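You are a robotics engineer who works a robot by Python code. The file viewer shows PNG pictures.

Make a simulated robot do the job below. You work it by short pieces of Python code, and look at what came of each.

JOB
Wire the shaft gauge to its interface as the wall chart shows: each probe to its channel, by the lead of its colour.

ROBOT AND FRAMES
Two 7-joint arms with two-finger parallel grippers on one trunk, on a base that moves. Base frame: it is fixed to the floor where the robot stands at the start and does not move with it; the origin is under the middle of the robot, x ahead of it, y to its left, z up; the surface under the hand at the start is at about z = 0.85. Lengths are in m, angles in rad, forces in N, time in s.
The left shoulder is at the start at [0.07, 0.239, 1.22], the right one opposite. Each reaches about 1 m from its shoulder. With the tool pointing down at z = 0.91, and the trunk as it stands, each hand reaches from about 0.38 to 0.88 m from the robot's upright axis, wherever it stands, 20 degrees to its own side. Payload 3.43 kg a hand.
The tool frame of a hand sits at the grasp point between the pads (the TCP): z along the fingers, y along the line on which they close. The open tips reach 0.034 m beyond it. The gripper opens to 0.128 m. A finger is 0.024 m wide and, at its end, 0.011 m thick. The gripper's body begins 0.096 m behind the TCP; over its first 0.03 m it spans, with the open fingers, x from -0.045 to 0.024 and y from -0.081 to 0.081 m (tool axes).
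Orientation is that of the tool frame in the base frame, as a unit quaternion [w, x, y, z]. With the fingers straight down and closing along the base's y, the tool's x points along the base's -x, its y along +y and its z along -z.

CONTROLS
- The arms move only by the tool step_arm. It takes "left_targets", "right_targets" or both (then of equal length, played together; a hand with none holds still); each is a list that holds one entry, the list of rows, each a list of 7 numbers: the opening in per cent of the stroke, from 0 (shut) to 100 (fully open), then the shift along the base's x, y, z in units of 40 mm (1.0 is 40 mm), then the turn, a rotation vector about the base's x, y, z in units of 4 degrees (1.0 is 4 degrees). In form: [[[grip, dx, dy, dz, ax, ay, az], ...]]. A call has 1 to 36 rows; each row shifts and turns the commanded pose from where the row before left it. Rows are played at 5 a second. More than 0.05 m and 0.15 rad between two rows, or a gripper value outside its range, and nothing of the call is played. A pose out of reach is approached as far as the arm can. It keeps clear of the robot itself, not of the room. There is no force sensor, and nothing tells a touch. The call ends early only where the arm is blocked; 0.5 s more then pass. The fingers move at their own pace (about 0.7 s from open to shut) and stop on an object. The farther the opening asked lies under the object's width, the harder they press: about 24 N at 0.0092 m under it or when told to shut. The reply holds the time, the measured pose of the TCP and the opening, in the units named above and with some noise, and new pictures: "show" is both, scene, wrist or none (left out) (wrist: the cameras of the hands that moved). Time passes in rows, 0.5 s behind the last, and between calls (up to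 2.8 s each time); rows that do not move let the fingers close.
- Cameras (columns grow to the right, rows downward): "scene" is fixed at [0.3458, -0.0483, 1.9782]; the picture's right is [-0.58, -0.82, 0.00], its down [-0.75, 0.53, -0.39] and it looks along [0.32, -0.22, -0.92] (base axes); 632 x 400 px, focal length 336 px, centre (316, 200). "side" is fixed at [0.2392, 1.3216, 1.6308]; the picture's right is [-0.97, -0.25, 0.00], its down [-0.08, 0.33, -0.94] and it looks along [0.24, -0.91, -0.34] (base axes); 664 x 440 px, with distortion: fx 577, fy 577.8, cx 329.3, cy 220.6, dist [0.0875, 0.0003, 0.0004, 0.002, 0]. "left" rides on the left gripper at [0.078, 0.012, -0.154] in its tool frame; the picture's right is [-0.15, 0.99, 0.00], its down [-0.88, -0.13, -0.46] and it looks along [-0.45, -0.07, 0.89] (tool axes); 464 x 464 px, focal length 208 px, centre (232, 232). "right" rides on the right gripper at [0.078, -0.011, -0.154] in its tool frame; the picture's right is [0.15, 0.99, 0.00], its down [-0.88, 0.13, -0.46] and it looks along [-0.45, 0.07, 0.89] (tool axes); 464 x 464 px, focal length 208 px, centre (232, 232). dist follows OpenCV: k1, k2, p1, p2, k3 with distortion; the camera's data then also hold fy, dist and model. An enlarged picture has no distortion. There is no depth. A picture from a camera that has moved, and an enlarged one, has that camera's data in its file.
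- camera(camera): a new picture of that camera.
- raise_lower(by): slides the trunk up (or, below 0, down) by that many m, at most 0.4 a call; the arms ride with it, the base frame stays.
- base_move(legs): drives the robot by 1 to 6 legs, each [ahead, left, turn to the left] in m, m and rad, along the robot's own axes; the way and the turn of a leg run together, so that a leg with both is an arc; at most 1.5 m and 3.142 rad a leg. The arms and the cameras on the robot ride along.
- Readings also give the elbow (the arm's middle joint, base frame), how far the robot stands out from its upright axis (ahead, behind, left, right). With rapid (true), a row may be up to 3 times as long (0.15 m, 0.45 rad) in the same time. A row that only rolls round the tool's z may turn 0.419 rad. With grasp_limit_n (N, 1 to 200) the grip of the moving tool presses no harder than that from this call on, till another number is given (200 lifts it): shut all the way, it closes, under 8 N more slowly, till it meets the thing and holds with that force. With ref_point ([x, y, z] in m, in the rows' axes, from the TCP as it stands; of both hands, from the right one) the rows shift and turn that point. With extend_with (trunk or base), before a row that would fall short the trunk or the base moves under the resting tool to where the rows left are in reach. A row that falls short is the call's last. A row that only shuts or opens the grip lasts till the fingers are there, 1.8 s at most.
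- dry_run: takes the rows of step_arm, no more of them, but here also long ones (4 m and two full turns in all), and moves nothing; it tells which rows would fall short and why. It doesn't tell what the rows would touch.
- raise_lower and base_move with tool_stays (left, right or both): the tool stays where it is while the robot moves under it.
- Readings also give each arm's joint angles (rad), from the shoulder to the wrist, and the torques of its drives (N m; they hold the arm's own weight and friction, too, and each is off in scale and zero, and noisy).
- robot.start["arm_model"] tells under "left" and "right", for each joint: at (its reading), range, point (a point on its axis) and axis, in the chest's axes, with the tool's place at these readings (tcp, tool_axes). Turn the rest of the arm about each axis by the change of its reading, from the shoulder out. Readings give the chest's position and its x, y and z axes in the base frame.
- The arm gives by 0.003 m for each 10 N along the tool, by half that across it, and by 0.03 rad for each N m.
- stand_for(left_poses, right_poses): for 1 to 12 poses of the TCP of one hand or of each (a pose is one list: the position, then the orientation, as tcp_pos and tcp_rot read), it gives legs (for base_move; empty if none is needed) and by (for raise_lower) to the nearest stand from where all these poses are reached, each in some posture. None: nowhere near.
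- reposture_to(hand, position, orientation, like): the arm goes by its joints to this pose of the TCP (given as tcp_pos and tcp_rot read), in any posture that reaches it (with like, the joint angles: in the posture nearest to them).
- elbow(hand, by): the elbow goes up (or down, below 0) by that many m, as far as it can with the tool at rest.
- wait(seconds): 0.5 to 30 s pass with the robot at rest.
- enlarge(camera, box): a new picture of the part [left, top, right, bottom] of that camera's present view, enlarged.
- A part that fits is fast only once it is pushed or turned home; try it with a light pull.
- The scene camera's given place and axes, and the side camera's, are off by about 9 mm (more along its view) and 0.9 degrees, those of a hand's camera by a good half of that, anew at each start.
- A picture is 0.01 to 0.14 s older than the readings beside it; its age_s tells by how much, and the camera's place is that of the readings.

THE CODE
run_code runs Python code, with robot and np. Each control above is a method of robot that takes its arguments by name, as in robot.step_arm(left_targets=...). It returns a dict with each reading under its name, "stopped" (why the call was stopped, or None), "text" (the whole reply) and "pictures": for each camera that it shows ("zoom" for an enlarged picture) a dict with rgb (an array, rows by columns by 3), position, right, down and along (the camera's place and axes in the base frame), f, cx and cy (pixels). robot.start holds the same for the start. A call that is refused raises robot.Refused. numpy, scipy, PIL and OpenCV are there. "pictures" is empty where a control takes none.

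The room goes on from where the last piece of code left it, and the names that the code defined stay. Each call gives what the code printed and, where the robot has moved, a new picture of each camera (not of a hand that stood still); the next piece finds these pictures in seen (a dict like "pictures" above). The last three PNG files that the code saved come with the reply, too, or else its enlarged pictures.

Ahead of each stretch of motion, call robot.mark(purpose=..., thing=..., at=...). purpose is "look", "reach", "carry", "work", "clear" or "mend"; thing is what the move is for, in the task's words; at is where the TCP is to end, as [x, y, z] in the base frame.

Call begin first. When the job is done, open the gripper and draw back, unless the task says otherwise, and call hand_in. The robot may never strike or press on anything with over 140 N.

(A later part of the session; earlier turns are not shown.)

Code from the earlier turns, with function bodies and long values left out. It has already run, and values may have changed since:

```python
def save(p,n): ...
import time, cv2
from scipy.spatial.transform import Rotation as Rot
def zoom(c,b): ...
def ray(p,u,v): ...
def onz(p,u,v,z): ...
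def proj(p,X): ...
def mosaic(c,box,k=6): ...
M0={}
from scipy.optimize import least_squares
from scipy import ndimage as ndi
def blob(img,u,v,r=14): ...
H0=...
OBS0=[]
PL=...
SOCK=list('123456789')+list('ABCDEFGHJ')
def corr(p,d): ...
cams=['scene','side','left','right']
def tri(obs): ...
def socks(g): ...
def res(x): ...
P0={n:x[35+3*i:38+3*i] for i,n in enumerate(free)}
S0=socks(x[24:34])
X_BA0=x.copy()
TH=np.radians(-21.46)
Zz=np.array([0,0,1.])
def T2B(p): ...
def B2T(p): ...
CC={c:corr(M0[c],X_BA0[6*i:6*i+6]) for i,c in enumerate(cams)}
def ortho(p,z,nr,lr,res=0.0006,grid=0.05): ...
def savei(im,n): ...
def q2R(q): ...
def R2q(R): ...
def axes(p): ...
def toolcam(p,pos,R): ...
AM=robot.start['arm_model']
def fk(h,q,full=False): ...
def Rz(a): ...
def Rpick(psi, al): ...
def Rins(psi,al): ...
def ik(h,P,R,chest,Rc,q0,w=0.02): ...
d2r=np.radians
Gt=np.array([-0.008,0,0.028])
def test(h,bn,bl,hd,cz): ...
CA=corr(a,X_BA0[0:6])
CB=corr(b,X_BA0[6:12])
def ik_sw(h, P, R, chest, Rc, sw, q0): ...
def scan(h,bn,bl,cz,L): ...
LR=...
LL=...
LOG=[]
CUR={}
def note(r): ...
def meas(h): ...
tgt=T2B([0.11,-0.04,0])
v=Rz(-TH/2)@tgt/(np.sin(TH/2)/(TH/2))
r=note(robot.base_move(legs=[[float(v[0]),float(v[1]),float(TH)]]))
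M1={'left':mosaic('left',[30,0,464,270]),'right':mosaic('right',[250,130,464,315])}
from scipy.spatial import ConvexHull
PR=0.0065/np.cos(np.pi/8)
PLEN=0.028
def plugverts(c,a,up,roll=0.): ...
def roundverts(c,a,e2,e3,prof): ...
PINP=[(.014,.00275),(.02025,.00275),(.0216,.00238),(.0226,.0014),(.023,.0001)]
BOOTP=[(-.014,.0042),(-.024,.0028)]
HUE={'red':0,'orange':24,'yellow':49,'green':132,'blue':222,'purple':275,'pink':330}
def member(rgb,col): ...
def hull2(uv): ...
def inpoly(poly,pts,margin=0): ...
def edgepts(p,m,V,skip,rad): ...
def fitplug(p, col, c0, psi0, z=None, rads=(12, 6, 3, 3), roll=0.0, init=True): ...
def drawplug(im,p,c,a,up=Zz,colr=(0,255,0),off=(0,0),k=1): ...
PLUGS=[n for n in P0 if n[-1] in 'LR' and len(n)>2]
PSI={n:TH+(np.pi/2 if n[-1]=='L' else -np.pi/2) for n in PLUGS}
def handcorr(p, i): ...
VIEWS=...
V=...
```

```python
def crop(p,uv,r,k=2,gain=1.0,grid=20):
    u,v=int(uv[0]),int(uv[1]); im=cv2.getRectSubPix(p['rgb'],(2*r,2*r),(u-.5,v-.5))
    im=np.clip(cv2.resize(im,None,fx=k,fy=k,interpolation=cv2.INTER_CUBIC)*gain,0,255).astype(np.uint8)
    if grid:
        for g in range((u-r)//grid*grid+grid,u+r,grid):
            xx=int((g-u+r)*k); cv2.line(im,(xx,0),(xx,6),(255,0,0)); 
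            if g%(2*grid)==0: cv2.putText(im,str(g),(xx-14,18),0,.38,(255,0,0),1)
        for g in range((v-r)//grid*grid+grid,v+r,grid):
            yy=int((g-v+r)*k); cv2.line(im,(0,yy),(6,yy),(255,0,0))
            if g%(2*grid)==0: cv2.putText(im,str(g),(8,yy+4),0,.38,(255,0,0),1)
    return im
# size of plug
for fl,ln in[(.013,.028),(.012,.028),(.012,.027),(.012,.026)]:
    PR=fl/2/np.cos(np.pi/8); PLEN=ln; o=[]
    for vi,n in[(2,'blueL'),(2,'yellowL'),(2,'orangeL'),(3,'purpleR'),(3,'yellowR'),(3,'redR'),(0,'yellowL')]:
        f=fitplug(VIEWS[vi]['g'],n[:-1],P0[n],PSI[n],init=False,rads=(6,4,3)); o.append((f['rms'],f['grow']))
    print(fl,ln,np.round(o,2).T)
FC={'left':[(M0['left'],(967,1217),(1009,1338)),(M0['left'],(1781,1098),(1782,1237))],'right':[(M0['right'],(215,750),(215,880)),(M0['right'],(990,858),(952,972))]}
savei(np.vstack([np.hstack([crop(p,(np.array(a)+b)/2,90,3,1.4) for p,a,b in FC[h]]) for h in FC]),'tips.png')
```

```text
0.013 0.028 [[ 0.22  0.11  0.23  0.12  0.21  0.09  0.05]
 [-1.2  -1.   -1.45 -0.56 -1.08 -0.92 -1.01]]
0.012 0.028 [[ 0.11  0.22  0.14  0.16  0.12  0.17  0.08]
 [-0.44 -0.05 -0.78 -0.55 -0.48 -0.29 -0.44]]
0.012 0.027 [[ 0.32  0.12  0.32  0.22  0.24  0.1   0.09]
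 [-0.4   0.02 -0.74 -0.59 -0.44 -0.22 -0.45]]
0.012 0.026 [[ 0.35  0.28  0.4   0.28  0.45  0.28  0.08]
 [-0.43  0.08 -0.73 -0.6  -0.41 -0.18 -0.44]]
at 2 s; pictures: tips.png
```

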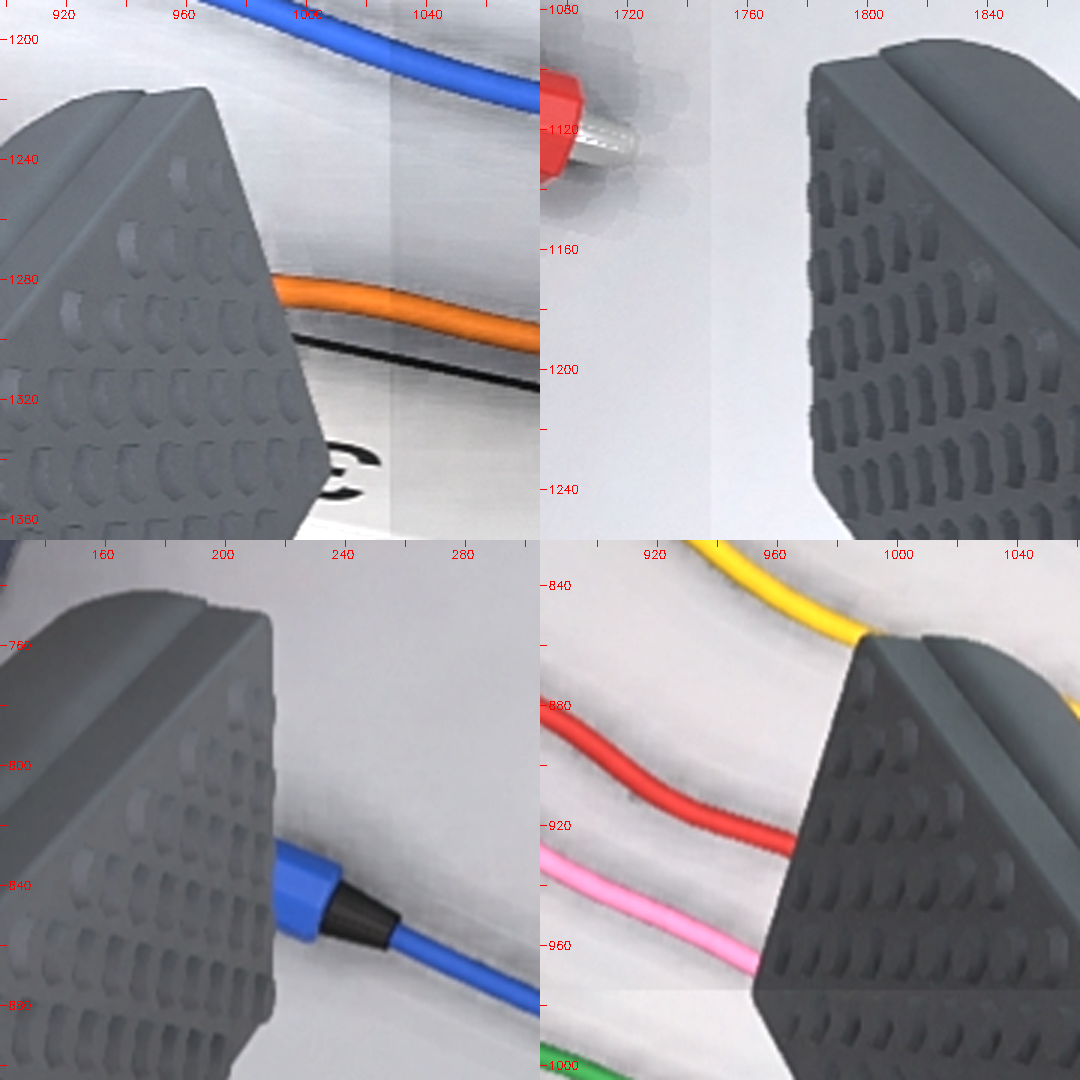

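```python
PR=0.006/np.cos(np.pi/8); PLEN=0.028
def tiny(): savei(np.zeros((8,8,3),np.uint8),'none.png')
def orth(A):
    U,_,Vt=np.linalg.svd(A); return U@Vt
XN={'left':(np.array([0.078,0.0115,-0.154]),orth(np.array([[-0.1475,0.989,0],[-0.879,-0.131,-0.459],[-0.454,-0.068,0.8885]]).T)),
    'right':(np.array([0.078,-0.0115,-0.154]),orth(np.array([[0.1475,0.989,0],[-0.879,0.131,-0.459],[-0.454,0.068,0.8885]]).T))}
FOBS={'left':(M0['left'],[((1,-1),(967.3,1216)),((-1,-1),(1008.7,1343.7)),((1,1),(1781.7,1098.7)),((-1,1),(1782,1236.3))]),
      'right':(M0['right'],[((1,-1),(215.3,749.7)),((-1,-1),(215,883)),((1,1),(987.7,856.7)),((-1,1),(951.7,976.3))])}
def mk(p,pos,A):
    q=dict(p); q.update(position=pos,right=A[:,0],down=A[:,1],along=A[:,2]); return q
def holeobs(g,S,names=SOCK,tol=None):
    out={}; Hh,Ww=g['rgb'].shape[:2]
    for n in names:
        uv=proj(g,S[n]); rp=g['f']*0.0033/((S[n]-g['position'])@g['along']); r=int(rp*2.2+6)
        if rp<0 or not(r<uv[0]<Ww-r and r<uv[1]<Hh-r): continue
        f=fithole(g,S[n],n)
        if f is not None and (tol is None or np.linalg.norm(f[0]-uv)<tol*rp/0.0033): out[n]=f
    return out
def fithole(g,c,n,r0=0.0028):
    an=np.arange(32)*np.pi/16; ring=np.c_[np.cos(an),np.sin(an),0*an]
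    uv=proj(g,c); rp=np.abs(proj(g,c+ring*r0)-uv).max()
    gray=g['rgb'].astype(np.float32).max(2) if 'gray' not in g else g['gray']; g['gray']=gray
    b=blob(g['rgb'],*uv,r=int(rp*2.6+6))
    if b is None: return None
    x=np.r_[onz(g,*b,c[2])[:2],r0]
    for it in range(3):
        cc=np.r_[x[:2],c[2]]; s=np.linspace(.55,1.5,60)*x[2]; P=cc+ring[:,None]*s[None,:,None]; q=proj(g,P)-.5
        pr=ndi.map_coordinates(gray,[q[...,1],q[...,0]],order=1,mode='nearest'); gr=ndi.gaussian_filter1d(pr,2,axis=1,order=1)
        k=gr.argmax(1); Q=P[np.arange(32),k]
        so=least_squares(lambda y:(np.hypot(Q[:,0]-y[0],Q[:,1]-y[1])-y[2])*1e3,x,loss='soft_l1',f_scale=.08,x_scale=.001); x=so.x
    rms=np.sqrt(np.mean(so.fun**2)); con=np.median(pr[:,-12:].max(1)-pr[:,:6].mean(1))
    if rms>.22 or not .0021<x[2]<.0036 or con<25: return None
    return proj(g,np.r_[x[:2],c[2]]),x[2],rms
for vi,V in enumerate(VIEWS):
    g=V['g']; old=V['obs']; V['obs']={}
    for n in old:
        if (vi,n) in[(4,'blackR'),(4,'redL'),(5,'greenR')]: continue
        c0=onz(g,*old[n][0],P0[n][2]); f=fitplug(g,n[:-1],c0,PSI[n],init=False,rads=(4,3,3))
        V['obs'][n]=(f['uv'],0.5 if n[:5] not in('white','black') else 1.2)
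    ho=holeobs(g,S0,[n for n in SOCK if vi>=4 or n in H0[V['cam']]])
    print(vi,{n:(round(v[1]*1e3,1),round(v[2],2)) for n,v in ho.items()})
    for n,v in ho.items(): V['obs'][n]=(v[0],0.3)
    for c,n,uv,s in OBS0:
        if vi<4 and c==V['cam'] and s==2.0: V['obs'][n]=(uv,2.0)
EST=dict(X={h:(XN[h][0].copy(),XN[h][1].copy()) for h in XN},g=X_BA0[24:34].copy(),zp=X_BA0[34],P={n:P0[n].copy() for n in P0})
def rv(R): return Rot.from_matrix(R).as_rotvec()
def ex(w): return Rot.from_rotvec(w).as_matrix()
SIG=dict(tp=.0012,tr=.003,cp=.0012,cr=.003)
def BA(verbose=True):
    names=sorted(EST['P']); nv=len(VIEWS)
    def unpack(x):
        X={h:(EST['X'][h][0]+x[6*i:6*i+3],ex(x[6*i+3:6*i+6])@EST['X'][h][1]) for i,h in enumerate(('left','right'))}
        g=EST['g']+x[12:22]; zp=EST['zp']+x[22]; fw=0.0118+x[23]; o=24
        C=[corr(V['g'],x[o+6*i:o+6*i+6]) for i,V in enumerate(VIEWS)]; o+=6*nv
        P={n:EST['P'][n]+x[o+3*i:o+3*i+3] for i,n in enumerate(names)}
        return X,g,zp,fw,C,P
    def res(x,rep=False):
        X,g,zp,fw,C,P=unpack(x); S=socks(g); S.update(P); r=[]
        for i,(V,c) in enumerate(zip(VIEWS,C)):
            ns=list(V['obs']); e=proj(c,np.array([S[n] for n in ns]))-np.array([V['obs'][n][0] for n in ns])
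            w=(e/np.array([V['obs'][n][1] for n in ns])[:,None]).ravel(); r.append(w/np.sqrt(np.sqrt(1+(w/2.5)**2)))
            p=V['p']; h=V['cam']
            if h in X:
                Rt=axes(c)@X[h][1].T; pt=c['position']-Rt@X[h][0]; V['tool']=(pt,Rt)
                a=pt-V['rd'][h+'_tcp_pos']; b=rv(Rt@q2R(V['rd'][h+'_tcp_rot']).T)
                Rr=orth(axes(p))@XN[h][1].T; a2=pt-(p['position']-Rr@XN[h][0]); b2=rv(Rt@Rr.T)
                r+=[a/SIG['tp'],b/SIG['tr'],a2/SIG['cp'],b2/SIG['cr']]
                if rep: print(i,h,len(ns),'px %.2f'%np.sqrt((e**2).mean()),'tcp',np.round(a*1e3,1),np.round(b*1e3,1),'cam',np.round(a2*1e3,1),np.round(b2*1e3,1))
            else:
                r+=[(c['position']-p['position'])/.006,rv(axes(c)@orth(axes(p)).T)/.009]
                if rep: print(i,h,len(ns),'px %.2f'%np.sqrt((e**2).mean()))
        for h in X:
            r+=[(X[h][0]-XN[h][0])/.0033,rv(X[h][1]@XN[h][1].T)/.0055]
            c=mk(FOBS[h][0],*X[h]); e=np.array([proj(c,[s[0]*fw,s[1]*.064,.034])-uv for s,uv in FOBS[h][1]]); r.append(e.ravel()/2.0)
            if rep: print(h,'mount',np.round((X[h][0]-XN[h][0])*1e3,1),np.round(rv(X[h][1]@XN[h][1].T)*1e3,1),'finger px',np.round(e.ravel(),1))
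        r.append([(fw-.0118)/.0004]); r.append([(P[n][2]-zp)/.0002 for n in names if n in PLUGS or n.endswith('*')])
        return np.concatenate(r)
    s=least_squares(res,np.zeros(24+6*nv+3*len(names)),x_scale=.001,method='lm')
    if verbose: res(s.x,True)
    else: res(s.x)
    X,g,zp,fw,C,P=unpack(s.x); EST.update(X=X,g=g,zp=zp,P=P,S=socks(g),fw=fw)
    for V,c in zip(VIEWS,C): V['g']=c
    cov=np.linalg.inv(s.jac.T@s.jac); sd=np.sqrt(np.diag(cov))
    if verbose: print('cost',round(s.cost,1),'g',g,'zp %.4f+-%.4f'%(zp,sd[22]),'fw %.4f'%fw,'sd mounts',np.round(sd[:12]*1e3,1))
BA(); tiny()
```

```text
Traceback (most recent call last):
  File "code14", line 40, in <module>
    V['obs'][n]=(f['uv'],0.5 if n[:5] not in('white','black') else 1.2)
                 ~^^^^^^
TypeError: 'NoneType' object is not subscriptable
at 2 s; pictures: none, as the robot has not moved
```

```python
print(vi,n); V['obs']=old
for vi,V in enumerate(VIEWS):
    g=V['g']; old=V['obs']; V['obs']={}
    for n in old:
        if n not in PLUGS or (vi,n) in[(4,'blackR'),(4,'redL'),(5,'greenR')]: continue
        c0=onz(g,*old[n][0],P0[n][2]); f=fitplug(g,n[:-1],c0,PSI[n],init=False,rads=(5,4,4))
        if f is not None: V['obs'][n]=(f['uv'],0.5 if n[:5] not in('white','black') else 1.2)
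    ho=holeobs(g,S0,[n for n in SOCK if vi>=4 or n in H0[V['cam']]])
    print(vi,' '.join('%s:%.1f/%.2f'%(n,v[1]*1e3,v[2]) for n,v in ho.items()))
    for n,v in ho.items(): V['obs'][n]=(v[0],0.3)
    for c,n,uv,s in OBS0:
        if vi<4 and c==V['cam'] and s==2.0: V['obs'][n]=(uv,2.0)
EST=dict(X={h:(XN[h][0].copy(),XN[h][1].copy()) for h in XN},g=X_BA0[24:34].copy(),zp=X_BA0[34],P={n:P0[n].copy() for n in P0})
def rv(R): return Rot.from_matrix(R).as_rotvec()
def ex(w): return Rot.from_rotvec(w).as_matrix()
SIG=dict(tp=.0012,tr=.003,cp=.0012,cr=.003)
def BA(verbose=True):
    names=sorted(EST['P']); nv=len(VIEWS)
    def unpack(x):
        X={h:(EST['X'][h][0]+x[6*i:6*i+3],ex(x[6*i+3:6*i+6])@EST['X'][h][1]) for i,h in enumerate(('left','right'))}
        g=EST['g']+x[12:22]; zp=EST['zp']+x[22]; fw=0.0118+x[23]; o=24
        C=[corr(V['g'],x[o+6*i:o+6*i+6]) for i,V in enumerate(VIEWS)]; o+=6*nv
        P={n:EST['P'][n]+x[o+3*i:o+3*i+3] for i,n in enumerate(names)}
        return X,g,zp,fw,C,P
    def res(x,rep=False):
        X,g,zp,fw,C,P=unpack(x); S=socks(g); S.update(P); r=[]
        for i,(V,c) in enumerate(zip(VIEWS,C)):
            ns=list(V['obs']); e=proj(c,np.array([S[n] for n in ns]))-np.array([V['obs'][n][0] for n in ns])
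            w=(e/np.array([V['obs'][n][1] for n in ns])[:,None]).ravel(); r.append(w/np.sqrt(np.sqrt(1+(w/2.5)**2)))
            p=V['p']; h=V['cam']
            if h in X:
                Rt=axes(c)@X[h][1].T; pt=c['position']-Rt@X[h][0]; V['tool']=(pt,Rt)
                a=pt-V['rd'][h+'_tcp_pos']; b=rv(Rt@q2R(V['rd'][h+'_tcp_rot']).T)
                Rr=orth(axes(p))@XN[h][1].T; a2=pt-(p['position']-Rr@XN[h][0]); b2=rv(Rt@Rr.T)
                r+=[a/SIG['tp'],b/SIG['tr'],a2/SIG['cp'],b2/SIG['cr']]
                if rep: print(i,h,len(ns),'px %.2f'%np.sqrt((e**2).mean()),'tcp',np.round(a*1e3,1),np.round(b*1e3,1),'cam',np.round(a2*1e3,1),np.round(b2*1e3,1))
            else:
                r+=[(c['position']-p['position'])/.006,rv(axes(c)@orth(axes(p)).T)/.009]
                if rep: print(i,h,len(ns),'px %.2f'%np.sqrt((e**2).mean()))
        for h in X:
            r+=[(X[h][0]-XN[h][0])/.0033,rv(X[h][1]@XN[h][1].T)/.0055]
            c=mk(FOBS[h][0],*X[h]); e=np.array([proj(c,[s[0]*fw,s[1]*.064,.034])-uv for s,uv in FOBS[h][1]]); r.append(e.ravel()/2.0)
            if rep: print(h,'mount',np.round((X[h][0]-XN[h][0])*1e3,1),np.round(rv(X[h][1]@XN[h][1].T)*1e3,1),'finger px',np.round(e.ravel(),1))
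        r.append([(fw-.0118)/.0004]); r.append([(P[n][2]-zp)/.0002 for n in names if n in PLUGS or n.endswith('*')])
        return np.concatenate(r)
    s=least_squares(res,np.zeros(24+6*nv+3*len(names)),x_scale=.001,method='lm')
    res(s.x,verbose)
    X,g,zp,fw,C,P=unpack(s.x); EST.update(X=X,g=g,zp=zp,P=P,S=socks(g),fw=fw)
    for V,c in zip(VIEWS,C): V['g']=c
    cov=np.linalg.inv(s.jac.T@s.jac); sd=np.sqrt(np.diag(cov))
    if verbose: print('cost',round(s.cost,1),'g',g,'zp %.4f+-%.4f'%(zp,sd[22]),'fw %.4f'%fw,'sd mounts',np.round(sd[:12]*1e3,1))
BA(); tiny()
```

```text
0 blueL
0 2:3.3/0.10 3:3.2/0.12 4:3.2/0.09 5:3.3/0.08 6:3.2/0.08 7:3.2/0.11 8:3.2/0.11 9:3.3/0.08 A:3.1/0.10 B:3.2/0.09 C:3.1/0.08 D:3.1/0.09 E:3.1/0.11 F:3.1/0.11 G:3.1/0.11 H:3.1/0.09 J:3.1/0.11
1 1:3.3/0.14 2:3.3/0.13 3:3.3/0.12 4:3.3/0.17 5:3.3/0.17 6:3.0/0.19 7:3.2/0.21 8:3.3/0.21 9:3.3/0.22
2 1:3.3/0.07 2:3.2/0.08 3:3.2/0.08 6:3.2/0.05 7:3.2/0.06 8:3.2/0.08 9:3.2/0.07 A:3.2/0.07 D:3.2/0.08 E:3.2/0.06 F:3.2/0.08
3 4:3.3/0.09 5:3.2/0.10 6:3.3/0.10 7:3.2/0.11 8:3.2/0.10 9:3.2/0.08 G:3.1/0.10 H:3.1/0.10 J:3.1/0.11
4 1:3.2/0.05 2:3.2/0.07 3:3.2/0.06 4:3.2/0.07 5:3.2/0.07 6:3.2/0.05 7:3.2/0.07 8:3.2/0.08 9:3.2/0.07 B:3.2/0.07 C:3.2/0.07 D:3.2/0.06 E:3.2/0.06 F:3.2/0.04 G:3.2/0.06
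5 1:3.2/0.10 2:3.3/0.14 3:3.2/0.11 4:3.3/0.11 5:3.2/0.11 6:3.3/0.10 A:3.1/0.12
0 scene 32 px 0.81
1 side 30 px 0.62
2 left 24 px 0.28 tcp [-0.8  0.4 -0.2] [-0.2 -0.3  0.7] cam [ 0.8 -1.1 -0.1] [0.3 0.6 0. ]
3 right 27 px 0.38 tcp [-0.8  0.  -0.7] [ 0.2 -0.5  0.2] cam [-0.3 -0.8  0.1] [-0.2 -1.5 -0.2]
4 left 27 px 0.24 tcp [ 0.2  0.3 -0. ] [-0.1  0.8  0.4] cam [ 0.6 -0.3  0.1] [-0.2 -0.5 -0.9]
5 right 15 px 0.25 tcp [0.5 0.3 0.8] [0.6 2.9 0.1] cam [ 0.2  0.9 -0.1] [ 0.6 -2.   0.5]
left mount [-3.   1.9  3.2] [-2.1  1.1  1.4] finger px [-0.2 -0.3  0.4 -0.5 -0.3 -0.4  0.5  1. ]
right mount [ 2.9  0.8 -6.1] [-4.6 -2.7  2.7] finger px [-0.4  0.6 -0.  -1.3  0.6 -0.1 -0.5  1.2]
cost 69.0 g [ 0.748  -0.2687  0.8929 -1.9497  0.046   0.7714 -0.4097  0.9279 -1.9485  0.0459] zp 0.8538+-0.0009 fw 0.0116 sd mounts [0.4 0.4 0.4 1.5 1.8 1.6 0.4 0.4 0.5 1.5 1.9 1.6]
at 2 s; pictures: none.png
```

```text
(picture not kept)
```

```python
from scipy.spatial.transform import Slerp
CMD={'left':[VIEWS[4]['tool'][0].copy(),VIEWS[4]['tool'][1].copy(),0.128],'right':[VIEWS[5]['tool'][0].copy(),VIEWS[5]['tool'][1].copy(),0.128]}
def plan(h,way,ref=np.zeros(3),blend=0.5,start=None):
    # way: list of dict(P=point of ref, R, g=gap, v=m/s, w=rad/s); returns TCP poses at 5 Hz
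    P,R,g=start if start is not None else CMD[h]; Ps=[P+R@ref]; Rs=[R]; gs=[g]; ts=[0.]
    for w in way:
        Pn=np.array(w.get('P',Ps[-1]),float); Rn=w.get('R',Rs[-1]); gn=w.get('g',gs[-1])
        dt=max(np.linalg.norm(Pn-Ps[-1])/w.get('v',.2),np.linalg.norm(rv(Rn@Rs[-1].T))/w.get('w',.68),w.get('t',0.02))
        Ps.append(Pn);Rs.append(Rn);gs.append(gn);ts.append(ts[-1]+dt)
    T=ts[-1]+blend; n=max(1,int(np.ceil(T/0.2-0.05))); out=[]
    sl=Slerp(ts,Rot.from_matrix(np.array(Rs))); Ps=np.array(Ps)
    for k in range(1,n+1):
        tt=np.clip(k*T/n-np.linspace(0,blend,21),0,ts[-1])
        p=np.array([np.interp(tt,ts,Ps[:,i]).mean() for i in range(3)]); r=sl(tt).mean().as_matrix()
        out.append([p-r@ref,r,float(np.interp(tt,ts,gs).mean())])
    return out
def torows(start,poses):
    rows=[]; P,R,_=start
    for p,r,g in poses:
        rows.append([float(np.clip(g/0.128*100,0,100))]+[float(a) for a in (p-P)/0.04]+[float(a) for a in np.degrees(rv(r@R.T))/4]); P,R=p,r
    return rows
def run(show='none',dry=False,**kw):
    tr={h:list(kw.pop(h)) for h in('left','right') if h in kw}; n=max(len(v) for v in tr.values())
    for h in tr: tr[h]+= [tr[h][-1]]*(n-len(tr[h]))
    if dry:
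        st=1 if n<=36 else int(np.ceil(n/35)); 
        r=robot.dry_run(**{h+'_targets':[torows(CMD[h],tr[h][::-1][::st][::-1])] for h in tr}); print(n,'rows:',r['text']); return r
    for i in range(0,n,36):
        a={h+'_targets':[torows(CMD[h],tr[h][i:i+36])] for h in tr}
        if show!='none': a['show']=show
        r=note(robot.step_arm(**a,**kw))
        for h in tr: CMD[h]=list(tr[h][i:i+36][-1])
        if r['stopped']: print('STOPPED',r['stopped'],r['text']); break
    for h in tr:
        p,R=meas(h); print('t',r['time'],h,'rows',n,'at',B2T(p),'err mm',np.round(B2T(p-CMD[h][0])*1e3,1),'mrad',np.round(B2T(rv(R@CMD[h][1].T))*1e3,1),'gap',r[h+'_finger_gap'],'q',np.round(r[h+'_joint angles'],2),'elbow',np.round(B2T(r[h+'_elbow']),2),'chest',r['chest position'][2])
    return r
def mark(purpose,thing,P): robot.mark(purpose=purpose,thing=thing,at=[round(float(a),4) for a in P])
chest=np.array(CUR['chest position']); Rc=np.array(CUR['chest axes']).T; print(Rc)
PARK={'left':(T2B([.56,.43,1.22]),Rpick(d2r(-55),d2r(30)))}
run(left=plan('left',[dict(P=PARK['left'][0],R=PARK['left'][1])]),dry=True)
for sw in(50,70,90): print(ik_sw('left',*PARK['left'],chest,Rz(TH),d2r(sw),[1.3,.4,-1.5,1.6,-2.1,1.1,-1.3]))
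Rp=Rpick(d2r(90.5),d2r(48)); Ph=EST['P']['blueL']+T2B([-.02,-.06,.12])
run(right=plan('right',[dict(P=Ph,R=Rp)]),dry=True)
q1,e,m,el=ik_sw('right',Ph,Rp,chest,Rz(TH),d2r(75),[1.3,.4,-1.5,1.6,-2.1,1.1,-1.3]); print(q1,m,B2T(el))
q0=np.array(CUR['right_joint angles'])
for t in np.linspace(0,1,9):
    p,R,pts,_=fk('right',q0+(q1-q0)*t,True); print(np.round(B2T(chest+Rz(TH)@p),2),'wrist',np.round(B2T(chest+Rz(TH)@pts[5]),2),'elbow',np.round(B2T(chest+Rz(TH)@pts[3]),2))
```

```text
[[ 0.9317  0.3633  0.0031]
 [-0.3633  0.9317 -0.0041]
 [-0.0043  0.0027  1.    ]]
19 rows: every row is in reach
(array([ 0.8556,  1.3545, -0.0829,  1.9295, -1.1903,  1.8659, -0.312 ]), np.float64(0.00035575502294099077), np.float64(0.1412215483961372), array([0.4807, 0.4747, 1.1828]))
(array([-0.1591,  1.6304,  0.6959,  1.9295, -1.0572,  1.5828, -0.4487]), np.float64(1.6035116718245729e-06), np.float64(0.4243536561322432), array([0.4274, 0.5049, 1.2617]))
(array([ 3.4521,  1.2664, -3.1527,  1.9291, -0.8819,  1.3236, -0.6267]), np.float64(2.6830540217470718e-05), np.float64(-0.5870560413087675), array([0.3832, 0.5036, 1.3516]))
19 rows: right hand would fall short: row 12, 13, 14, 15, 16, 17, 18, 19 (row 12: joint 1, 2 at its end (1 is at the shoulder); short by 0.027 m and 0.07 rad; another posture of the arm reaches the last pose; with extend_with the robot looks for a place from which the rows are in reach)
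[ 1.2723  0.2327 -1.3973  1.6187 -1.6258  0.8711 -0.307 ] 0.6341492106911735 [ 0.5886 -0.3468  1.1034]
[ 0.55 -0.44  1.22] wrist [ 0.55 -0.44  1.45] elbow [ 0.26 -0.62  1.48]
[ 0.56 -0.51  1.17] wrist [ 0.53 -0.55  1.4 ] elbow [ 0.21 -0.67  1.39]
[ 0.58 -0.53  1.11] wrist [ 0.53 -0.62  1.32] elbow [ 0.2  -0.7   1.29]
[ 0.62 -0.5   1.03] wrist [ 0.56 -0.63  1.22] elbow [ 0.23 -0.7   1.18]
[ 0.67 -0.42  0.97] wrist [ 0.61 -0.57  1.14] elbow [ 0.29 -0.68  1.1 ]
[ 0.72 -0.29  0.94] wrist [ 0.67 -0.47  1.09] elbow [ 0.37 -0.62  1.04]
[ 0.75 -0.14  0.94] wrist [ 0.71 -0.33  1.08] elbow [ 0.46 -0.54  1.03]
[0.73 0.01 0.96] wrist [ 0.72 -0.17  1.1 ] elbow [ 0.54 -0.45  1.05]
[0.69 0.15 0.97] wrist [ 0.69 -0.03  1.13] elbow [ 0.59 -0.35  1.1 ]
at 2 s; pictures: scene, side
```

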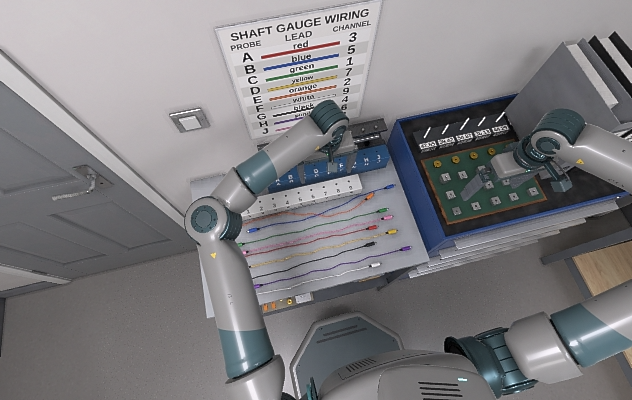

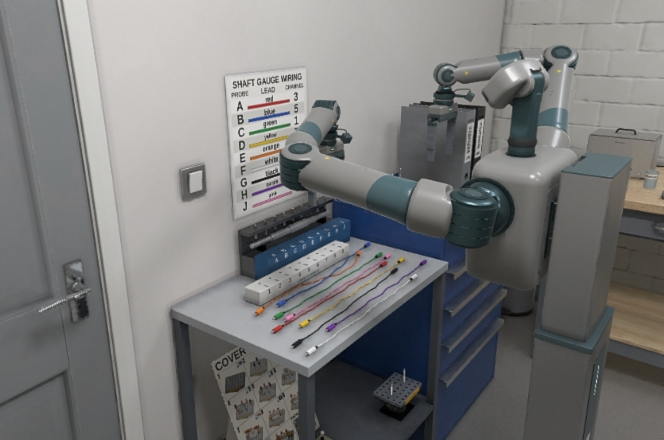

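```python
for P,R in[(T2B([.68,.43,1.17]),Rpick(d2r(-50),d2r(35))),(T2B([.66,.45,1.12]),Rpick(d2r(-45),d2r(35)))]:
  for sw in(30,50,70,90):
    q,e,m,el=ik_sw('left',P,R,chest,Rz(TH),d2r(sw),[1.3,.4,-1.5,1.6,-2.1,1.1,-1.3]); print(sw,np.round(q,2),round(m,2),B2T(el))
Ph=T2B([.66,-.02,1.13])
q1,e,m,el=ik_sw('right',Ph,Rp,chest,Rz(TH),d2r(80),[1.3,.4,-1.5,1.6,-2.1,1.1,-1.3]); print(q1,m,B2T(el))
for t in np.linspace(0,1,7):
    p,R,pts,_=fk('right',q0+(q1-q0)*t,True); print(np.round(B2T(chest+Rz(TH)@p),2),'wrist',np.round(B2T(chest+Rz(TH)@pts[5]),2),'elbow',np.round(B2T(chest+Rz(TH)@pts[3]),2))
```

```text
30 [ 0.89  0.94  0.03  1.73 -1.62  2.03 -0.38] -0.03 [0.398  0.5459 1.0873]
50 [ 0.95  1.17 -0.28  1.73 -1.44  1.74 -0.39] 0.26 [0.3416 0.591  1.1444]
70 [ 1.43  1.37 -1.    1.73 -1.25  1.46 -0.46] 0.55 [0.2967 0.6136 1.2211]
90 [ 2.55  1.34 -2.36  1.73 -1.02  1.19 -0.58] 0.21 [0.2684 0.6111 1.3085]
30 [ 0.66  0.93  0.2   1.83 -1.69  2.   -0.37] 0.0 [0.3605 0.5478 1.0434]
50 [ 0.61  1.18 -0.    1.83 -1.51  1.7  -0.37] 0.31 [0.3032 0.595  1.1041]
70 [ 0.81  1.41 -0.45  1.83 -1.34  1.4  -0.41] 0.61 [0.2602 0.6207 1.1858]
90 [ 2.74  1.43 -2.61  1.83 -1.13  1.12 -0.52] -0.05 [0.2366 0.6218 1.2787]
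[ 1.5261  0.6268 -1.3271  1.9393 -1.2845  0.9794 -0.3142] 0.5739584030245761 [ 0.5465 -0.5047  1.2144]
[ 0.55 -0.44  1.22] wrist [ 0.55 -0.44  1.45] elbow [ 0.26 -0.62  1.48]
[ 0.55 -0.5   1.18] wrist [ 0.51 -0.56  1.41] elbow [ 0.2  -0.68  1.38]
[ 0.57 -0.49  1.13] wrist [ 0.51 -0.6   1.33] elbow [ 0.2  -0.71  1.27]
[ 0.62 -0.42  1.09] wrist [ 0.56 -0.57  1.26] elbow [ 0.25 -0.7   1.18]
[ 0.67 -0.3   1.09] wrist [ 0.62 -0.48  1.23] elbow [ 0.35 -0.66  1.13]
[ 0.68 -0.15  1.11] wrist [ 0.66 -0.34  1.25] elbow [ 0.46 -0.59  1.14]
[ 0.66 -0.02  1.13] wrist [ 0.66 -0.2   1.29] elbow [ 0.55 -0.5   1.21]
at 2 s; pictures: none, as the robot has not moved
```

```python
PARK['left']=(T2B([.68,.42,1.14]),Rpick(d2r(-55),d2r(42)))
mark('clear','left hand, out of the way of the leads',PARK['left'][0])
r=run(left=plan('left',[dict(P=PARK['left'][0],R=PARK['left'][1],g=0.128)]))
mark('reach','blue lead, left plug',Ph)
r=note(robot.reposture_to(hand='right',position=[float(a) for a in Ph],orientation=R2q(Rp),like=[float(a) for a in q1])); print(r['text'])
CMD['right']=[Ph.copy(),Rp.copy(),0.128]; print(B2T(meas('right')[0]-Ph),rv(meas('right')[1]@Rp.T))
```

```text
t 7.2 left rows 19 at [0.6781 0.4215 1.1414] err mm [-1.9  1.5  1.4] mrad [ 4.3 -1.8  3.6] gap 0.128 q [ 1.41  1.44 -1.13  1.76 -1.11  1.26 -0.64] elbow [0.27 0.62 1.22] chest 1.2225
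time: 13.3
left_tcp_pos: [0.7855, 0.1447, 1.1409]
left_tcp_rot: [0.221, 0.733, -0.578, 0.281]
left_finger_gap: 0.128
left_joint angles: [1.456, 1.442, -1.178, 1.765, -1.105, 1.246, -0.648]
left_joint torques: [17.72, 4.78, 14.11, -1.08, 0.35, -0.31, -0.22]
left_elbow: [0.4734, 0.4794, 1.2258]
right_tcp_pos: [0.6067, -0.2597, 1.1302]
right_tcp_rot: [-0.233, 0.751, 0.519, 0.335]
right_finger_gap: 0.128
right_joint angles: [1.499, 0.632, -1.288, 1.955, -1.306, 1.004, -0.302]
right_joint torques: [24.75, 0.7, 10.44, 0.6, 0.22, -0.79, 0.16]
right_elbow: [0.3217, -0.6713, 1.2072]
trunk travel left (down, up): [-0.7, 0.24]
robot x, y, heading: [0.0892, -0.0816, -0.375]
stands out: [0.648, 0.299, 0.73, 0.542]
chest position: [0.0929, -0.0776, 1.2245]
chest axes: [[0.9318, -0.3629, -0.0035], [0.3629, 0.9318, -0.0013], [0.0037, 0.0, 1.0]]
[-0.0003  0.0003  0.0002] [0.0036 0.001  0.0054]
at 13 s; pictures: scene, right, left, side
```

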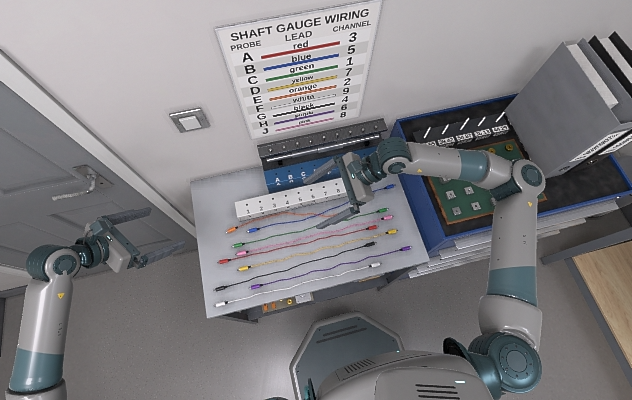

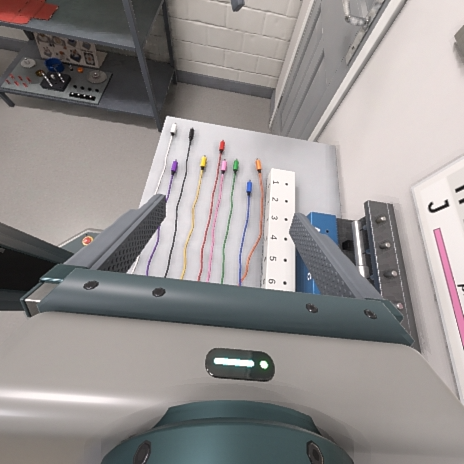

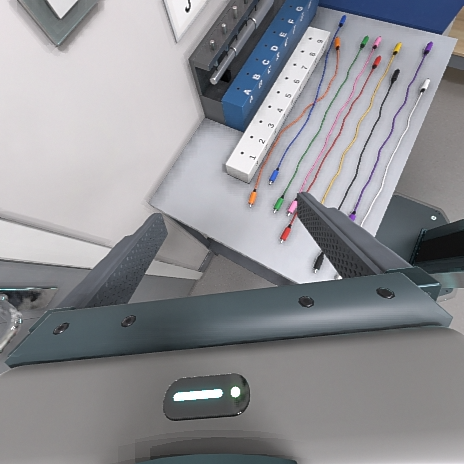

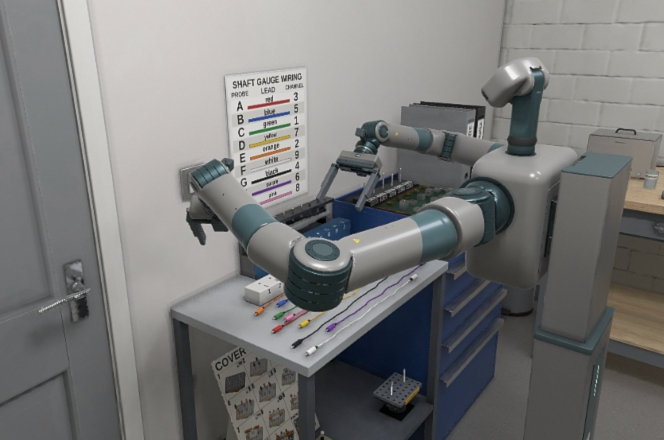

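```python
def camguess(p):
    h=p['cam']
    if h in('scene','side'):
        g=VIEWS[0 if h=='scene' else 1]['g']; return mk(p,g['position'],axes(g))
    Rr=orth(axes(p))@XN[h][1].T; pr=p['position']-Rr@XN[h][0]; pm,Rm=meas(h)
    R=ex(rv(Rm@Rr.T)/2)@Rr; pt=(pr+pm)/2; X=EST['X'][h]
    return mk(p,pt+R@X[0],R@X[1])
def addview(p,plugs,holes,tol=0.003):
    g=camguess(p); V=dict(cam=p['cam'],p=p,g=g,rd=dict(CUR),obs={}); Hh,Ww=p['rgb'].shape[:2]; s=''
    for n in plugs:
        uv=proj(g,EST['P'][n])
        if not(40<uv[0]<Ww-40 and 40<uv[1]<Hh-40): continue
        f=fitplug(g,n[:-1],EST['P'][n],PSI[n],rads=(8,5,4,4))
        if f is None: continue
        s+=' %s:(%.1f %.1f r%.1f)'%(n,*(B2T(f['c']-EST['P'][n])[:2]*1000),f['rms'])
        if f['rms']<.8 and np.linalg.norm(f['c']-EST['P'][n])<tol*2: V['obs'][n]=(f['uv'],0.5 if n[:5] not in('white','black') else 1.2)
    ho=holeobs(g,EST['S'],holes,tol*1.5)
    for n,v in ho.items(): V['obs'][n]=(v[0],0.3)
    print(p['cam'],s,'holes',''.join(ho)); VIEWS.append(V); return V
addview(mosaic('right',[160,115,310,295]),[n for n in PLUGS if n[-1]=='L'],'123456')
addview(mosaic('left',[225,0,440,250]),[n for n in PLUGS if n not in('purpleL','whiteL','blackL','pinkL','yellowL')],SOCK)
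BA(); tiny()
```

```text
right  blackL:(0.0 -1.0 r0.9) blueL:(-1.1 1.4 r0.2) greenL:(-1.7 1.8 r0.6) orangeL:(-1.4 1.4 r0.3) pinkL:(-1.2 1.3 r0.5) purpleL:(-1.3 1.6 r0.2) redL:(-1.2 1.4 r0.3) whiteL:(-1.5 2.0 r0.5) yellowL:(-1.2 1.2 r0.3) holes 123456
left  blackR:(0.8 1.6 r1.1) blueL:(-0.2 -0.8 r0.3) blueR:(-0.9 0.4 r0.2) greenL:(-0.7 -0.6 r0.5) greenR:(-0.9 -0.2 r0.5) orangeL:(-0.6 -1.1 r0.3) orangeR:(-0.9 -0.1 r0.4) pinkR:(-0.8 0.0 r0.6) purpleR:(-0.5 0.5 r0.4) redL:(0.1 -1.0 r0.5) redR:(-0.5 0.1 r0.4) whiteR:(-0.4 -0.1 r0.6) yellowR:(-0.5 0.5 r0.4) holes 123456789ABCDEFG
0 scene 32 px 0.79
1 side 30 px 0.62
2 left 24 px 0.30 tcp [-0.7  0.3 -0.4] [ 0.  -0.1  0.5] cam [ 0.9 -1.3 -0.4] [ 0.5  0.8 -0.1]
3 right 27 px 0.38 tcp [-0.7  0.2 -0.8] [-0.2 -0.2  0.1] cam [-0.3 -0.6  0. ] [-0.5 -1.2 -0.3]
4 left 27 px 0.32 tcp [ 0.1  0.3 -0.2] [0.1 0.8 0.4] cam [ 0.4 -0.3 -0.1] [ 0.1 -0.6 -1. ]
5 right 15 px 0.26 tcp [0.7 0.6 0.7] [0.3 3.5 0.1] cam [ 0.4  1.2 -0.2] [ 0.3 -1.4  0.5]
6 right 14 px 0.22 tcp [ 0.6 -1.1  0.3] [-0.9  0.2 -2.1] cam [-0.7 -0.8 -0.4] [-1.4 -1.2  0.3]
7 left 28 px 0.22 tcp [-0.   1.  -0.4] [-1.1 -0.6  2.7] cam [-0.2  0.2  1.8] [ 1.5  0.2 -1.2]
left mount [-3.   2.   3.1] [-1.8  1.4  1.3] finger px [ 0.3 -0.4  0.7 -0.7 -0.6 -0.3  0.2  1. ]
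right mount [ 2.9  0.7 -6.2] [-5.1 -2.6  2.7] finger px [-0.5  0.4 -0.2 -1.4  0.4 -0.4 -0.7  0.9]
cost 85.2 g [ 0.7477 -0.2686  0.8931 -1.9497  0.0459  0.771  -0.4095  0.928  -1.9485  0.0459] zp 0.8542+-0.0007 fw 0.0116 sd mounts [0.3 0.3 0.4 1.2 1.3 1.3 0.4 0.3 0.4 1.3 1.5 1.3]
at 13 s; pictures: none.png
```

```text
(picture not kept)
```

```python
C1=np.array([-0.012,0,0.034])
def grasp_pose(c,psi,al,hc=0.0012,marg=0.0018):
    # c plug centre, psi pin heading in base axes
    R=Rpick(psi-TH,al); a=np.array([np.cos(psi),np.sin(psi),0])
    s1=0.014-marg-0.024*np.cos(al)
    return c+a*s1+Zz*(hc-0.006)-R@C1,R
CMD['right'][0]=Ph.copy()
AL=d2r(48); Pg,Rg=grasp_pose(EST['P']['blueL'],PSI['blueL']+d2r(.4),AL)
mark('reach','blue lead, left plug',Pg)
r=run(right=plan('right',[dict(P=Pg+[0,0,.06]-Rg[:,2]*.01,R=Rg,g=.026),dict(P=Pg+[0,0,.022],v=.1)]))
```

```text
t 16.3 right rows 12 at [0.7123 0.1864 0.9036] err mm [-0.3 -0.7  0.5] mrad [-3.   2.9  3.2] gap 0.0257 q [ 1.23  0.14 -1.49  1.43 -1.59  0.76 -0.43] elbow [ 0.59 -0.31  1.08] chest 1.2218
at 16 s; pictures: scene, right, side
```

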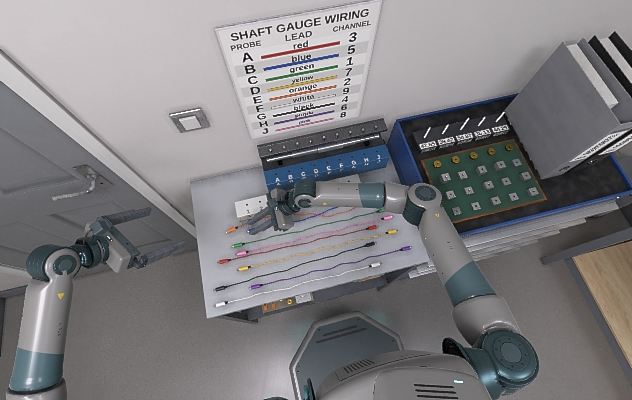

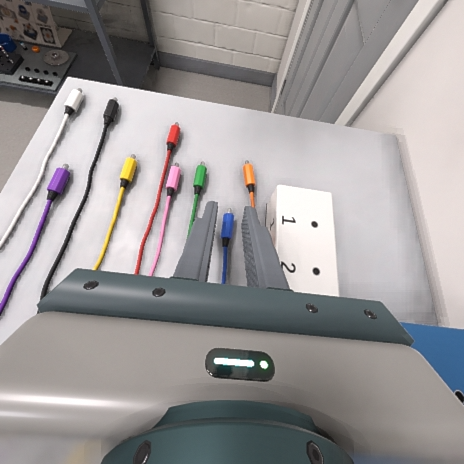

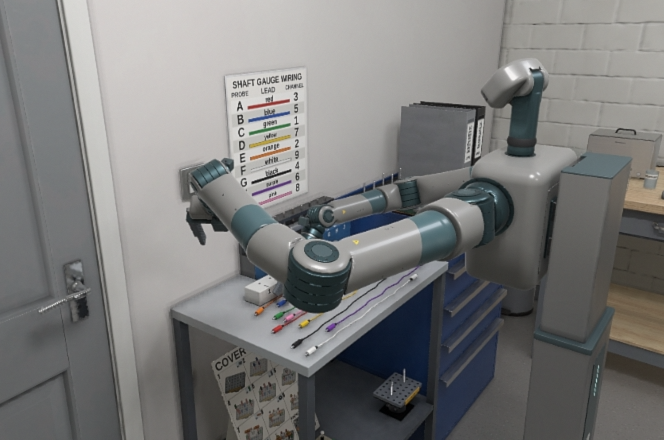

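```python
V=addview(mosaic('right',[40,80,335,290]),[n for n in PLUGS if n[-1]=='L'],'12')
BA()
pt,Rt=V['tool']; print('tool - cmd',B2T(pt-CMD['right'][0])*1e3,B2T(rv(Rt@CMD['right'][1].T))*1e3)
def fingerbox(gap,sg):
    return np.array([[x,sg*(gap/2+y),z] for x in(-.012,.012) for y in(0,.004) for z in(.034,-.02)])
def overlay(g,tool,gap,plugs,centre,r=150,k=2,holes=[]):
    uv=proj(g,centre); u,v=int(uv[0]),int(uv[1]); off=np.array([u-r,v-r])
    im=cv2.resize(cv2.getRectSubPix(g['rgb'],(2*r,2*r),(u-.5,v-.5)),None,fx=k,fy=k,interpolation=cv2.INTER_CUBIC)
    for c,a,up in plugs: drawplug(im,g,c,a,up,off=off,k=k)
    def pl(W,col,closed=False): cv2.polylines(im,[np.round(((proj(g,W)-off)*k-.5)*16).astype(np.int32)],closed,col,1,cv2.LINE_AA,4)
    if tool is not None:
        for sg in(-1,1): pl(tool[0]+np.array([[.012,sg*gap/2,.01],[.012,sg*gap/2,.034],[-.012,sg*gap/2,.034],[-.012,sg*gap/2,.01]])@tool[1].T,(255,255,0))
    an=np.arange(24)*np.pi/12
    for c in holes: pl(c+.0032*np.c_[np.cos(an),np.sin(an),0*an],(255,0,0),True)
    return im
psi=PSI['blueL']+d2r(.4)
savei(overlay(V['g'],V['tool'],.0257,[(EST['P']['blueL'],np.array([np.cos(psi),np.sin(psi),0]),Zz)],EST['P']['blueL'],170),'o.png')
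```

```text
right  blackL:(-0.4 2.1 r0.8) blueL:(-0.3 1.6 r0.4) greenL:(-0.1 1.8 r0.7) orangeL:(-0.3 1.6 r0.5) pinkL:(-0.2 1.7 r0.5) purpleL:(-0.4 1.4 r1.0) redL:(-0.4 1.8 r0.5) whiteL:(-14.6 2.7 r0.9) yellowL:(-0.4 1.6 r0.5) holes 12
0 scene 32 px 0.80
1 side 30 px 0.63
2 left 24 px 0.28 tcp [-0.7  0.5 -0.4] [ 0.1 -0.1  0.5] cam [ 0.9 -1.1 -0.3] [ 0.6  0.8 -0.1]
3 right 27 px 0.38 tcp [-0.7  0.3 -0.8] [-0.3 -0.2  0.1] cam [-0.2 -0.5  0. ] [-0.6 -1.2 -0.3]
4 left 27 px 0.31 tcp [ 0.2  0.5 -0.2] [0.2 0.8 0.4] cam [ 0.5 -0.1 -0. ] [ 0.1 -0.6 -1. ]
5 right 15 px 0.25 tcp [0.8 0.7 0.7] [0.2 3.6 0. ] cam [ 0.4  1.3 -0.2] [ 0.2 -1.2  0.5]
6 right 14 px 0.25 tcp [ 0.6 -0.9  0.3] [-0.6  0.3 -1.9] cam [-0.6 -0.6 -0.4] [-1.1 -1.   0.5]
7 left 28 px 0.24 tcp [ 0.   1.3 -0.3] [-1.1 -0.6  2.8] cam [-0.2  0.5  1.9] [ 1.6  0.1 -1.2]
8 right 8 px 0.20 tcp [ 0.1 -0.9  0.2] [-0.2 -0.6 -0.7] cam [-0.7 -1.4 -0.5] [-1.3 -0.1  0.2]
left mount [-2.9  2.   3. ] [-1.8  1.4  1.2] finger px [ 0.3 -0.5  0.8 -0.8 -0.8 -0.3 -0.   1. ]
right mount [ 2.9  0.7 -6.3] [-5.3 -2.7  2.4] finger px [-0.3  0.1 -0.  -1.7  0.2 -0.6 -0.9  0.7]
cost 89.3 g [ 0.7478 -0.2684  0.8931 -1.9494  0.0459  0.7712 -0.4093  0.928  -1.9483  0.0459] zp 0.8542+-0.0006 fw 0.0116 sd mounts [0.3 0.3 0.4 1.2 1.3 1.3 0.3 0.3 0.4 1.1 1.3 1.2]
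tool - cmd [ 0.0561 -1.5164  0.707 ] [-3.015   2.278   2.4905]
at 16 s; pictures: o.png
```

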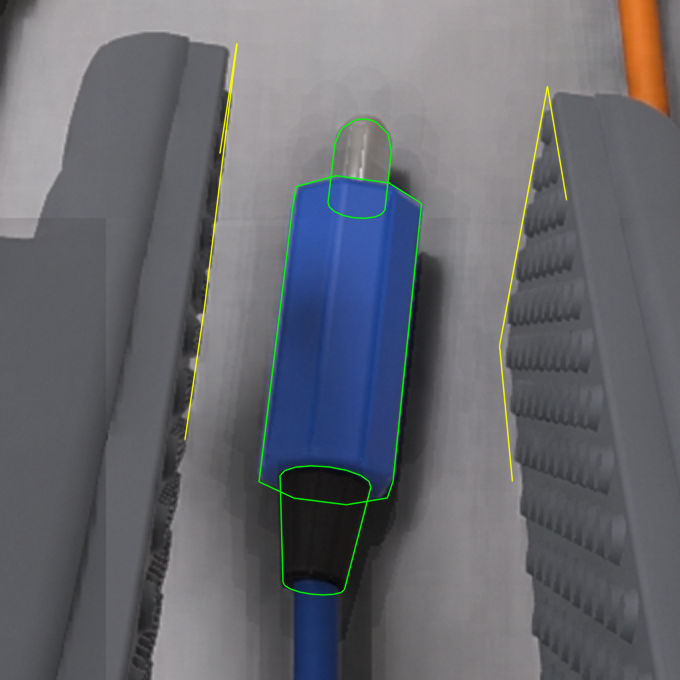

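```python
for h in FOBS: FOBS[h]=(FOBS[h][0],[((s[0],s[1]*.0645/.064),uv) for s,uv in FOBS[h][1]])
BA(False); print(EST['zp'],EST['fw'],EST['g'],[ (EST['X'][h][0]-XN[h][0])*1e3 for h in XN])
pt,Rt=V['tool']; print('tool - cmd',B2T(pt-CMD['right'][0])*1e3,B2T(rv(Rt@CMD['right'][1].T))*1e3)
C1=np.array([-0.0118,0,0.034])
Pg,Rg=grasp_pose(EST['P']['blueL'],psi,AL)
def corrected(h,tool,P,R):
    # command that brings the true tool (as seen) to P,R
    Rn=R@tool[1].T@CMD[h][1]
    return CMD[h][0]+(P-tool[0]),Rn
Pc,Rcm=corrected('right',V['tool'],Pg,Rg)
mark('reach','blue lead, left plug',Pg)
tr=plan('right',[dict(P=Pc,R=Rcm,v=.06)],blend=.4); tr+=[[Pc,Rcm,0.]]
r=run(right=tr)
pG=zoom('right',[195,170,272.33,247.33]); save(pG,'o.png')
```

```text
0.8553991196543552 0.011640091953677555 [ 0.7474 -0.2685  0.8943 -1.9496  0.046   0.7708 -0.4094  0.9293 -1.9485  0.0459] [array([-2.3982,  2.0877,  1.6565]), array([ 3.4716,  0.5688, -7.5774])]
tool - cmd [-0.147  -1.0697  0.6506] [-2.9406  2.2648  2.4894]
t 18.0 right rows 5 at [0.7129 0.1877 0.8826] err mm [ 0.5 -0.4  1.1] mrad [ 0.2  2.7 -3.9] gap 0.0117 q [ 1.2   0.13 -1.5   1.41 -1.61  0.74 -0.45] elbow [ 0.58 -0.3   1.07] chest 1.2218
at 18 s; pictures: scene, right, side, o.png
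```

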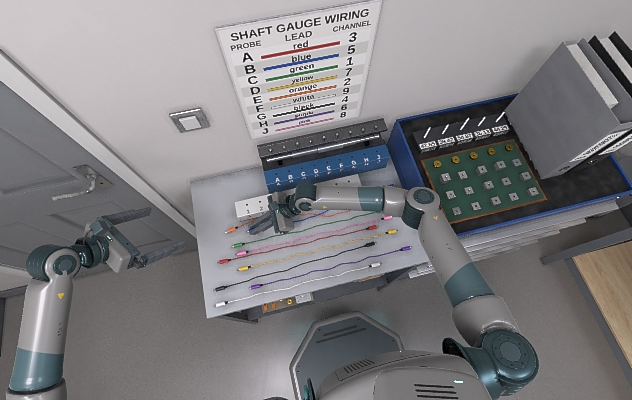

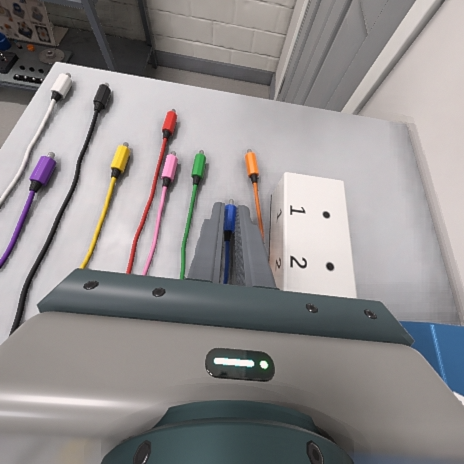

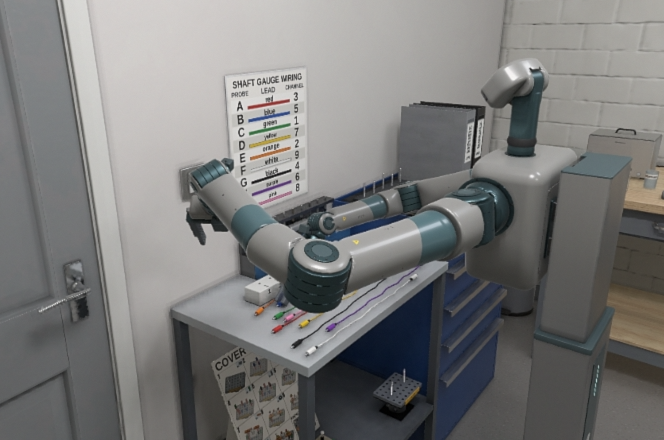

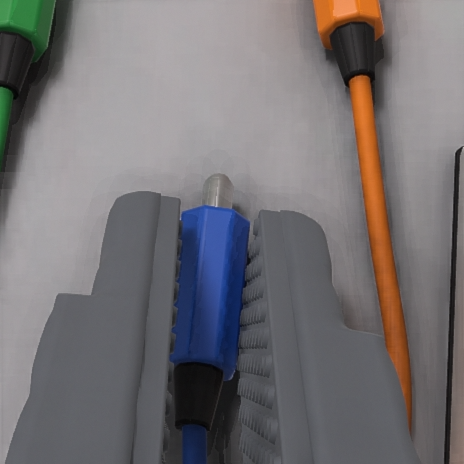

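```python
V=addview(mosaic('right',[20,70,345,290]),[n for n in PLUGS if n[-1]=='L' and n not in('blueL','whiteL','blackL')],'12')
BA(False); pt,Rt=V['tool']; print('tool - cmd',B2T(pt-CMD['right'][0])*1e3,B2T(rv(Rt@CMD['right'][1].T))*1e3, 'vs wanted',B2T(pt-Pg)*1e3,EST['zp'])
def handcam(p,h): return mk(p,*EST['X'][h])
def handzoom(h):
    return zoom(h,[195,170,272.33,247.33] if h=='right' else [192,170,269.33,247.33])
def fithand(p,h,col,c0,a0,sd=(.002,.0005,.06,.02,.0005),gap=.012):
    # plug in the tool frame: slide along axis, shift across (in plane), pivot about y, yaw, shift in y
    g=handcam(p,h); m=member(p['rgb'],col); ey=np.array([0,1.,0]); u0=np.cross(a0,ey); piv=c0-a0*.004
    def geo(x):
        R=ex(ey*x[2])@ex(u0*x[3]); a=R@a0; c=piv+R@(c0-piv)+a0*x[0]+u0*x[1]+ey*x[4]; up=R@u0
        V,e2,e3=plugverts(c,a,up); return c,a,up,V,e2,e3
    x=np.zeros(5)
    for rad in(12,7,4,4):
        c,a,up,V,e2,e3=geo(x); skip=[hull2(proj(g,roundverts(c,a,e2,e3,pr))) for pr in(PINP,BOOTP)]
        sg=-1 if h=='right' else 1
        skip.append(hull2(proj(g,fingerbox(gap+.0006,sg))))
        E=edgepts(g,m,V,skip,rad)
        # rear edge of the top facets against the boot
        if col!='black':
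            for i in(9,):
                pa,pb=proj(g,V[[i,i+1]]); e=pb-pa; n=np.array([e[1],-e[0]])/np.linalg.norm(e); n*=np.sign(n@(proj(g,c-a*.03)-proj(g,c)))
                for t in np.linspace(.15,.85,8):
                    s=np.arange(-rad,rad+.01,.25); q=pa+t*e+s[:,None]*n-.5
                    gr=-ndi.gaussian_filter1d(ndi.map_coordinates(m,[q[:,1],q[:,0]],order=1),4,order=1)*4; b=gr.argmax()
                    if gr[b]>2.5 and 0<b<len(s)-1: E.append((i,i+1,t,n,q[b]+.5,gr[b]))
        I=np.array([e[0] for e in E]);J=np.array([e[1] for e in E]);T=np.array([e[2] for e in E])[:,None];N=np.array([e[3] for e in E]);Q=np.array([e[4] for e in E])
        def f(y):
            uv=proj(g,geo(y)[3]); return np.r_[((uv[I]*(1-T)+uv[J]*T-Q)*N).sum(1)*.5,y/np.array(sd)]
        s=least_squares(f,x,loss='soft_l1',f_scale=.7,x_scale=np.array(sd)); x=s.x
    c,a,up=geo(x)[:3]
    return dict(c=c,a=a,up=up,x=x,rms=np.sqrt(np.mean((2*s.fun[:-5])**2)),n=len(E),g=g)
def showfit(f): print('in hand c',np.round(f['c']*1e3,1),'pitch %.1f'%np.degrees(np.arctan2(f['a'][2],f['a'][0])),'ay %.3f'%f['a'][1],'tip',np.round((f['c']+f['a']*.023)*1e3,1),'x',np.round(f['x']*[1e3,1e3,57.3,57.3,1e3],2),'rms %.2f'%f['rms'],f['n'])
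pG['cam']='right'
c0=Rt.T@(EST['P']['blueL']-pt); a0=Rt.T@np.array([np.cos(psi),np.sin(psi),0]); print(c0*1e3,a0)
a0[1]=0; a0/=np.linalg.norm(a0)
f=fithand(pG,'right','blue',c0,a0); showfit(f); HELD=f
savei(overlay(f['g'],(np.zeros(3),np.eye(3)),.0127,[(f['c'],f['a'],f['up'])],f['c'],150),'o.png')
```

```text
right  greenL:(0.2 2.4 r0.8) orangeL:(0.4 2.4 r0.6) pinkL:(0.1 2.4 r0.7) purpleL:(-0.6 1.6 r0.8) redL:(-0.1 2.7 r0.6) yellowL:(-0.3 2.3 r0.6) holes 12
tool - cmd [-0.0816 -1.4292  0.5731] [ 1.7392  3.5877 -3.3051] vs wanted [ 0.0654 -0.3595 -0.0775] 0.8555770704097487
[-5.2357 -0.1117 33.8818] [ 0.6656 -0.0058  0.7463]
in hand c [-5.  -0.  34.3] pitch 49.6 ay 0.002 tip [ 9.9  0.  51.8] x [ 0.43  0.03 -1.36  0.11  0.09] rms 0.28 64
at 18 s; pictures: o.png
```

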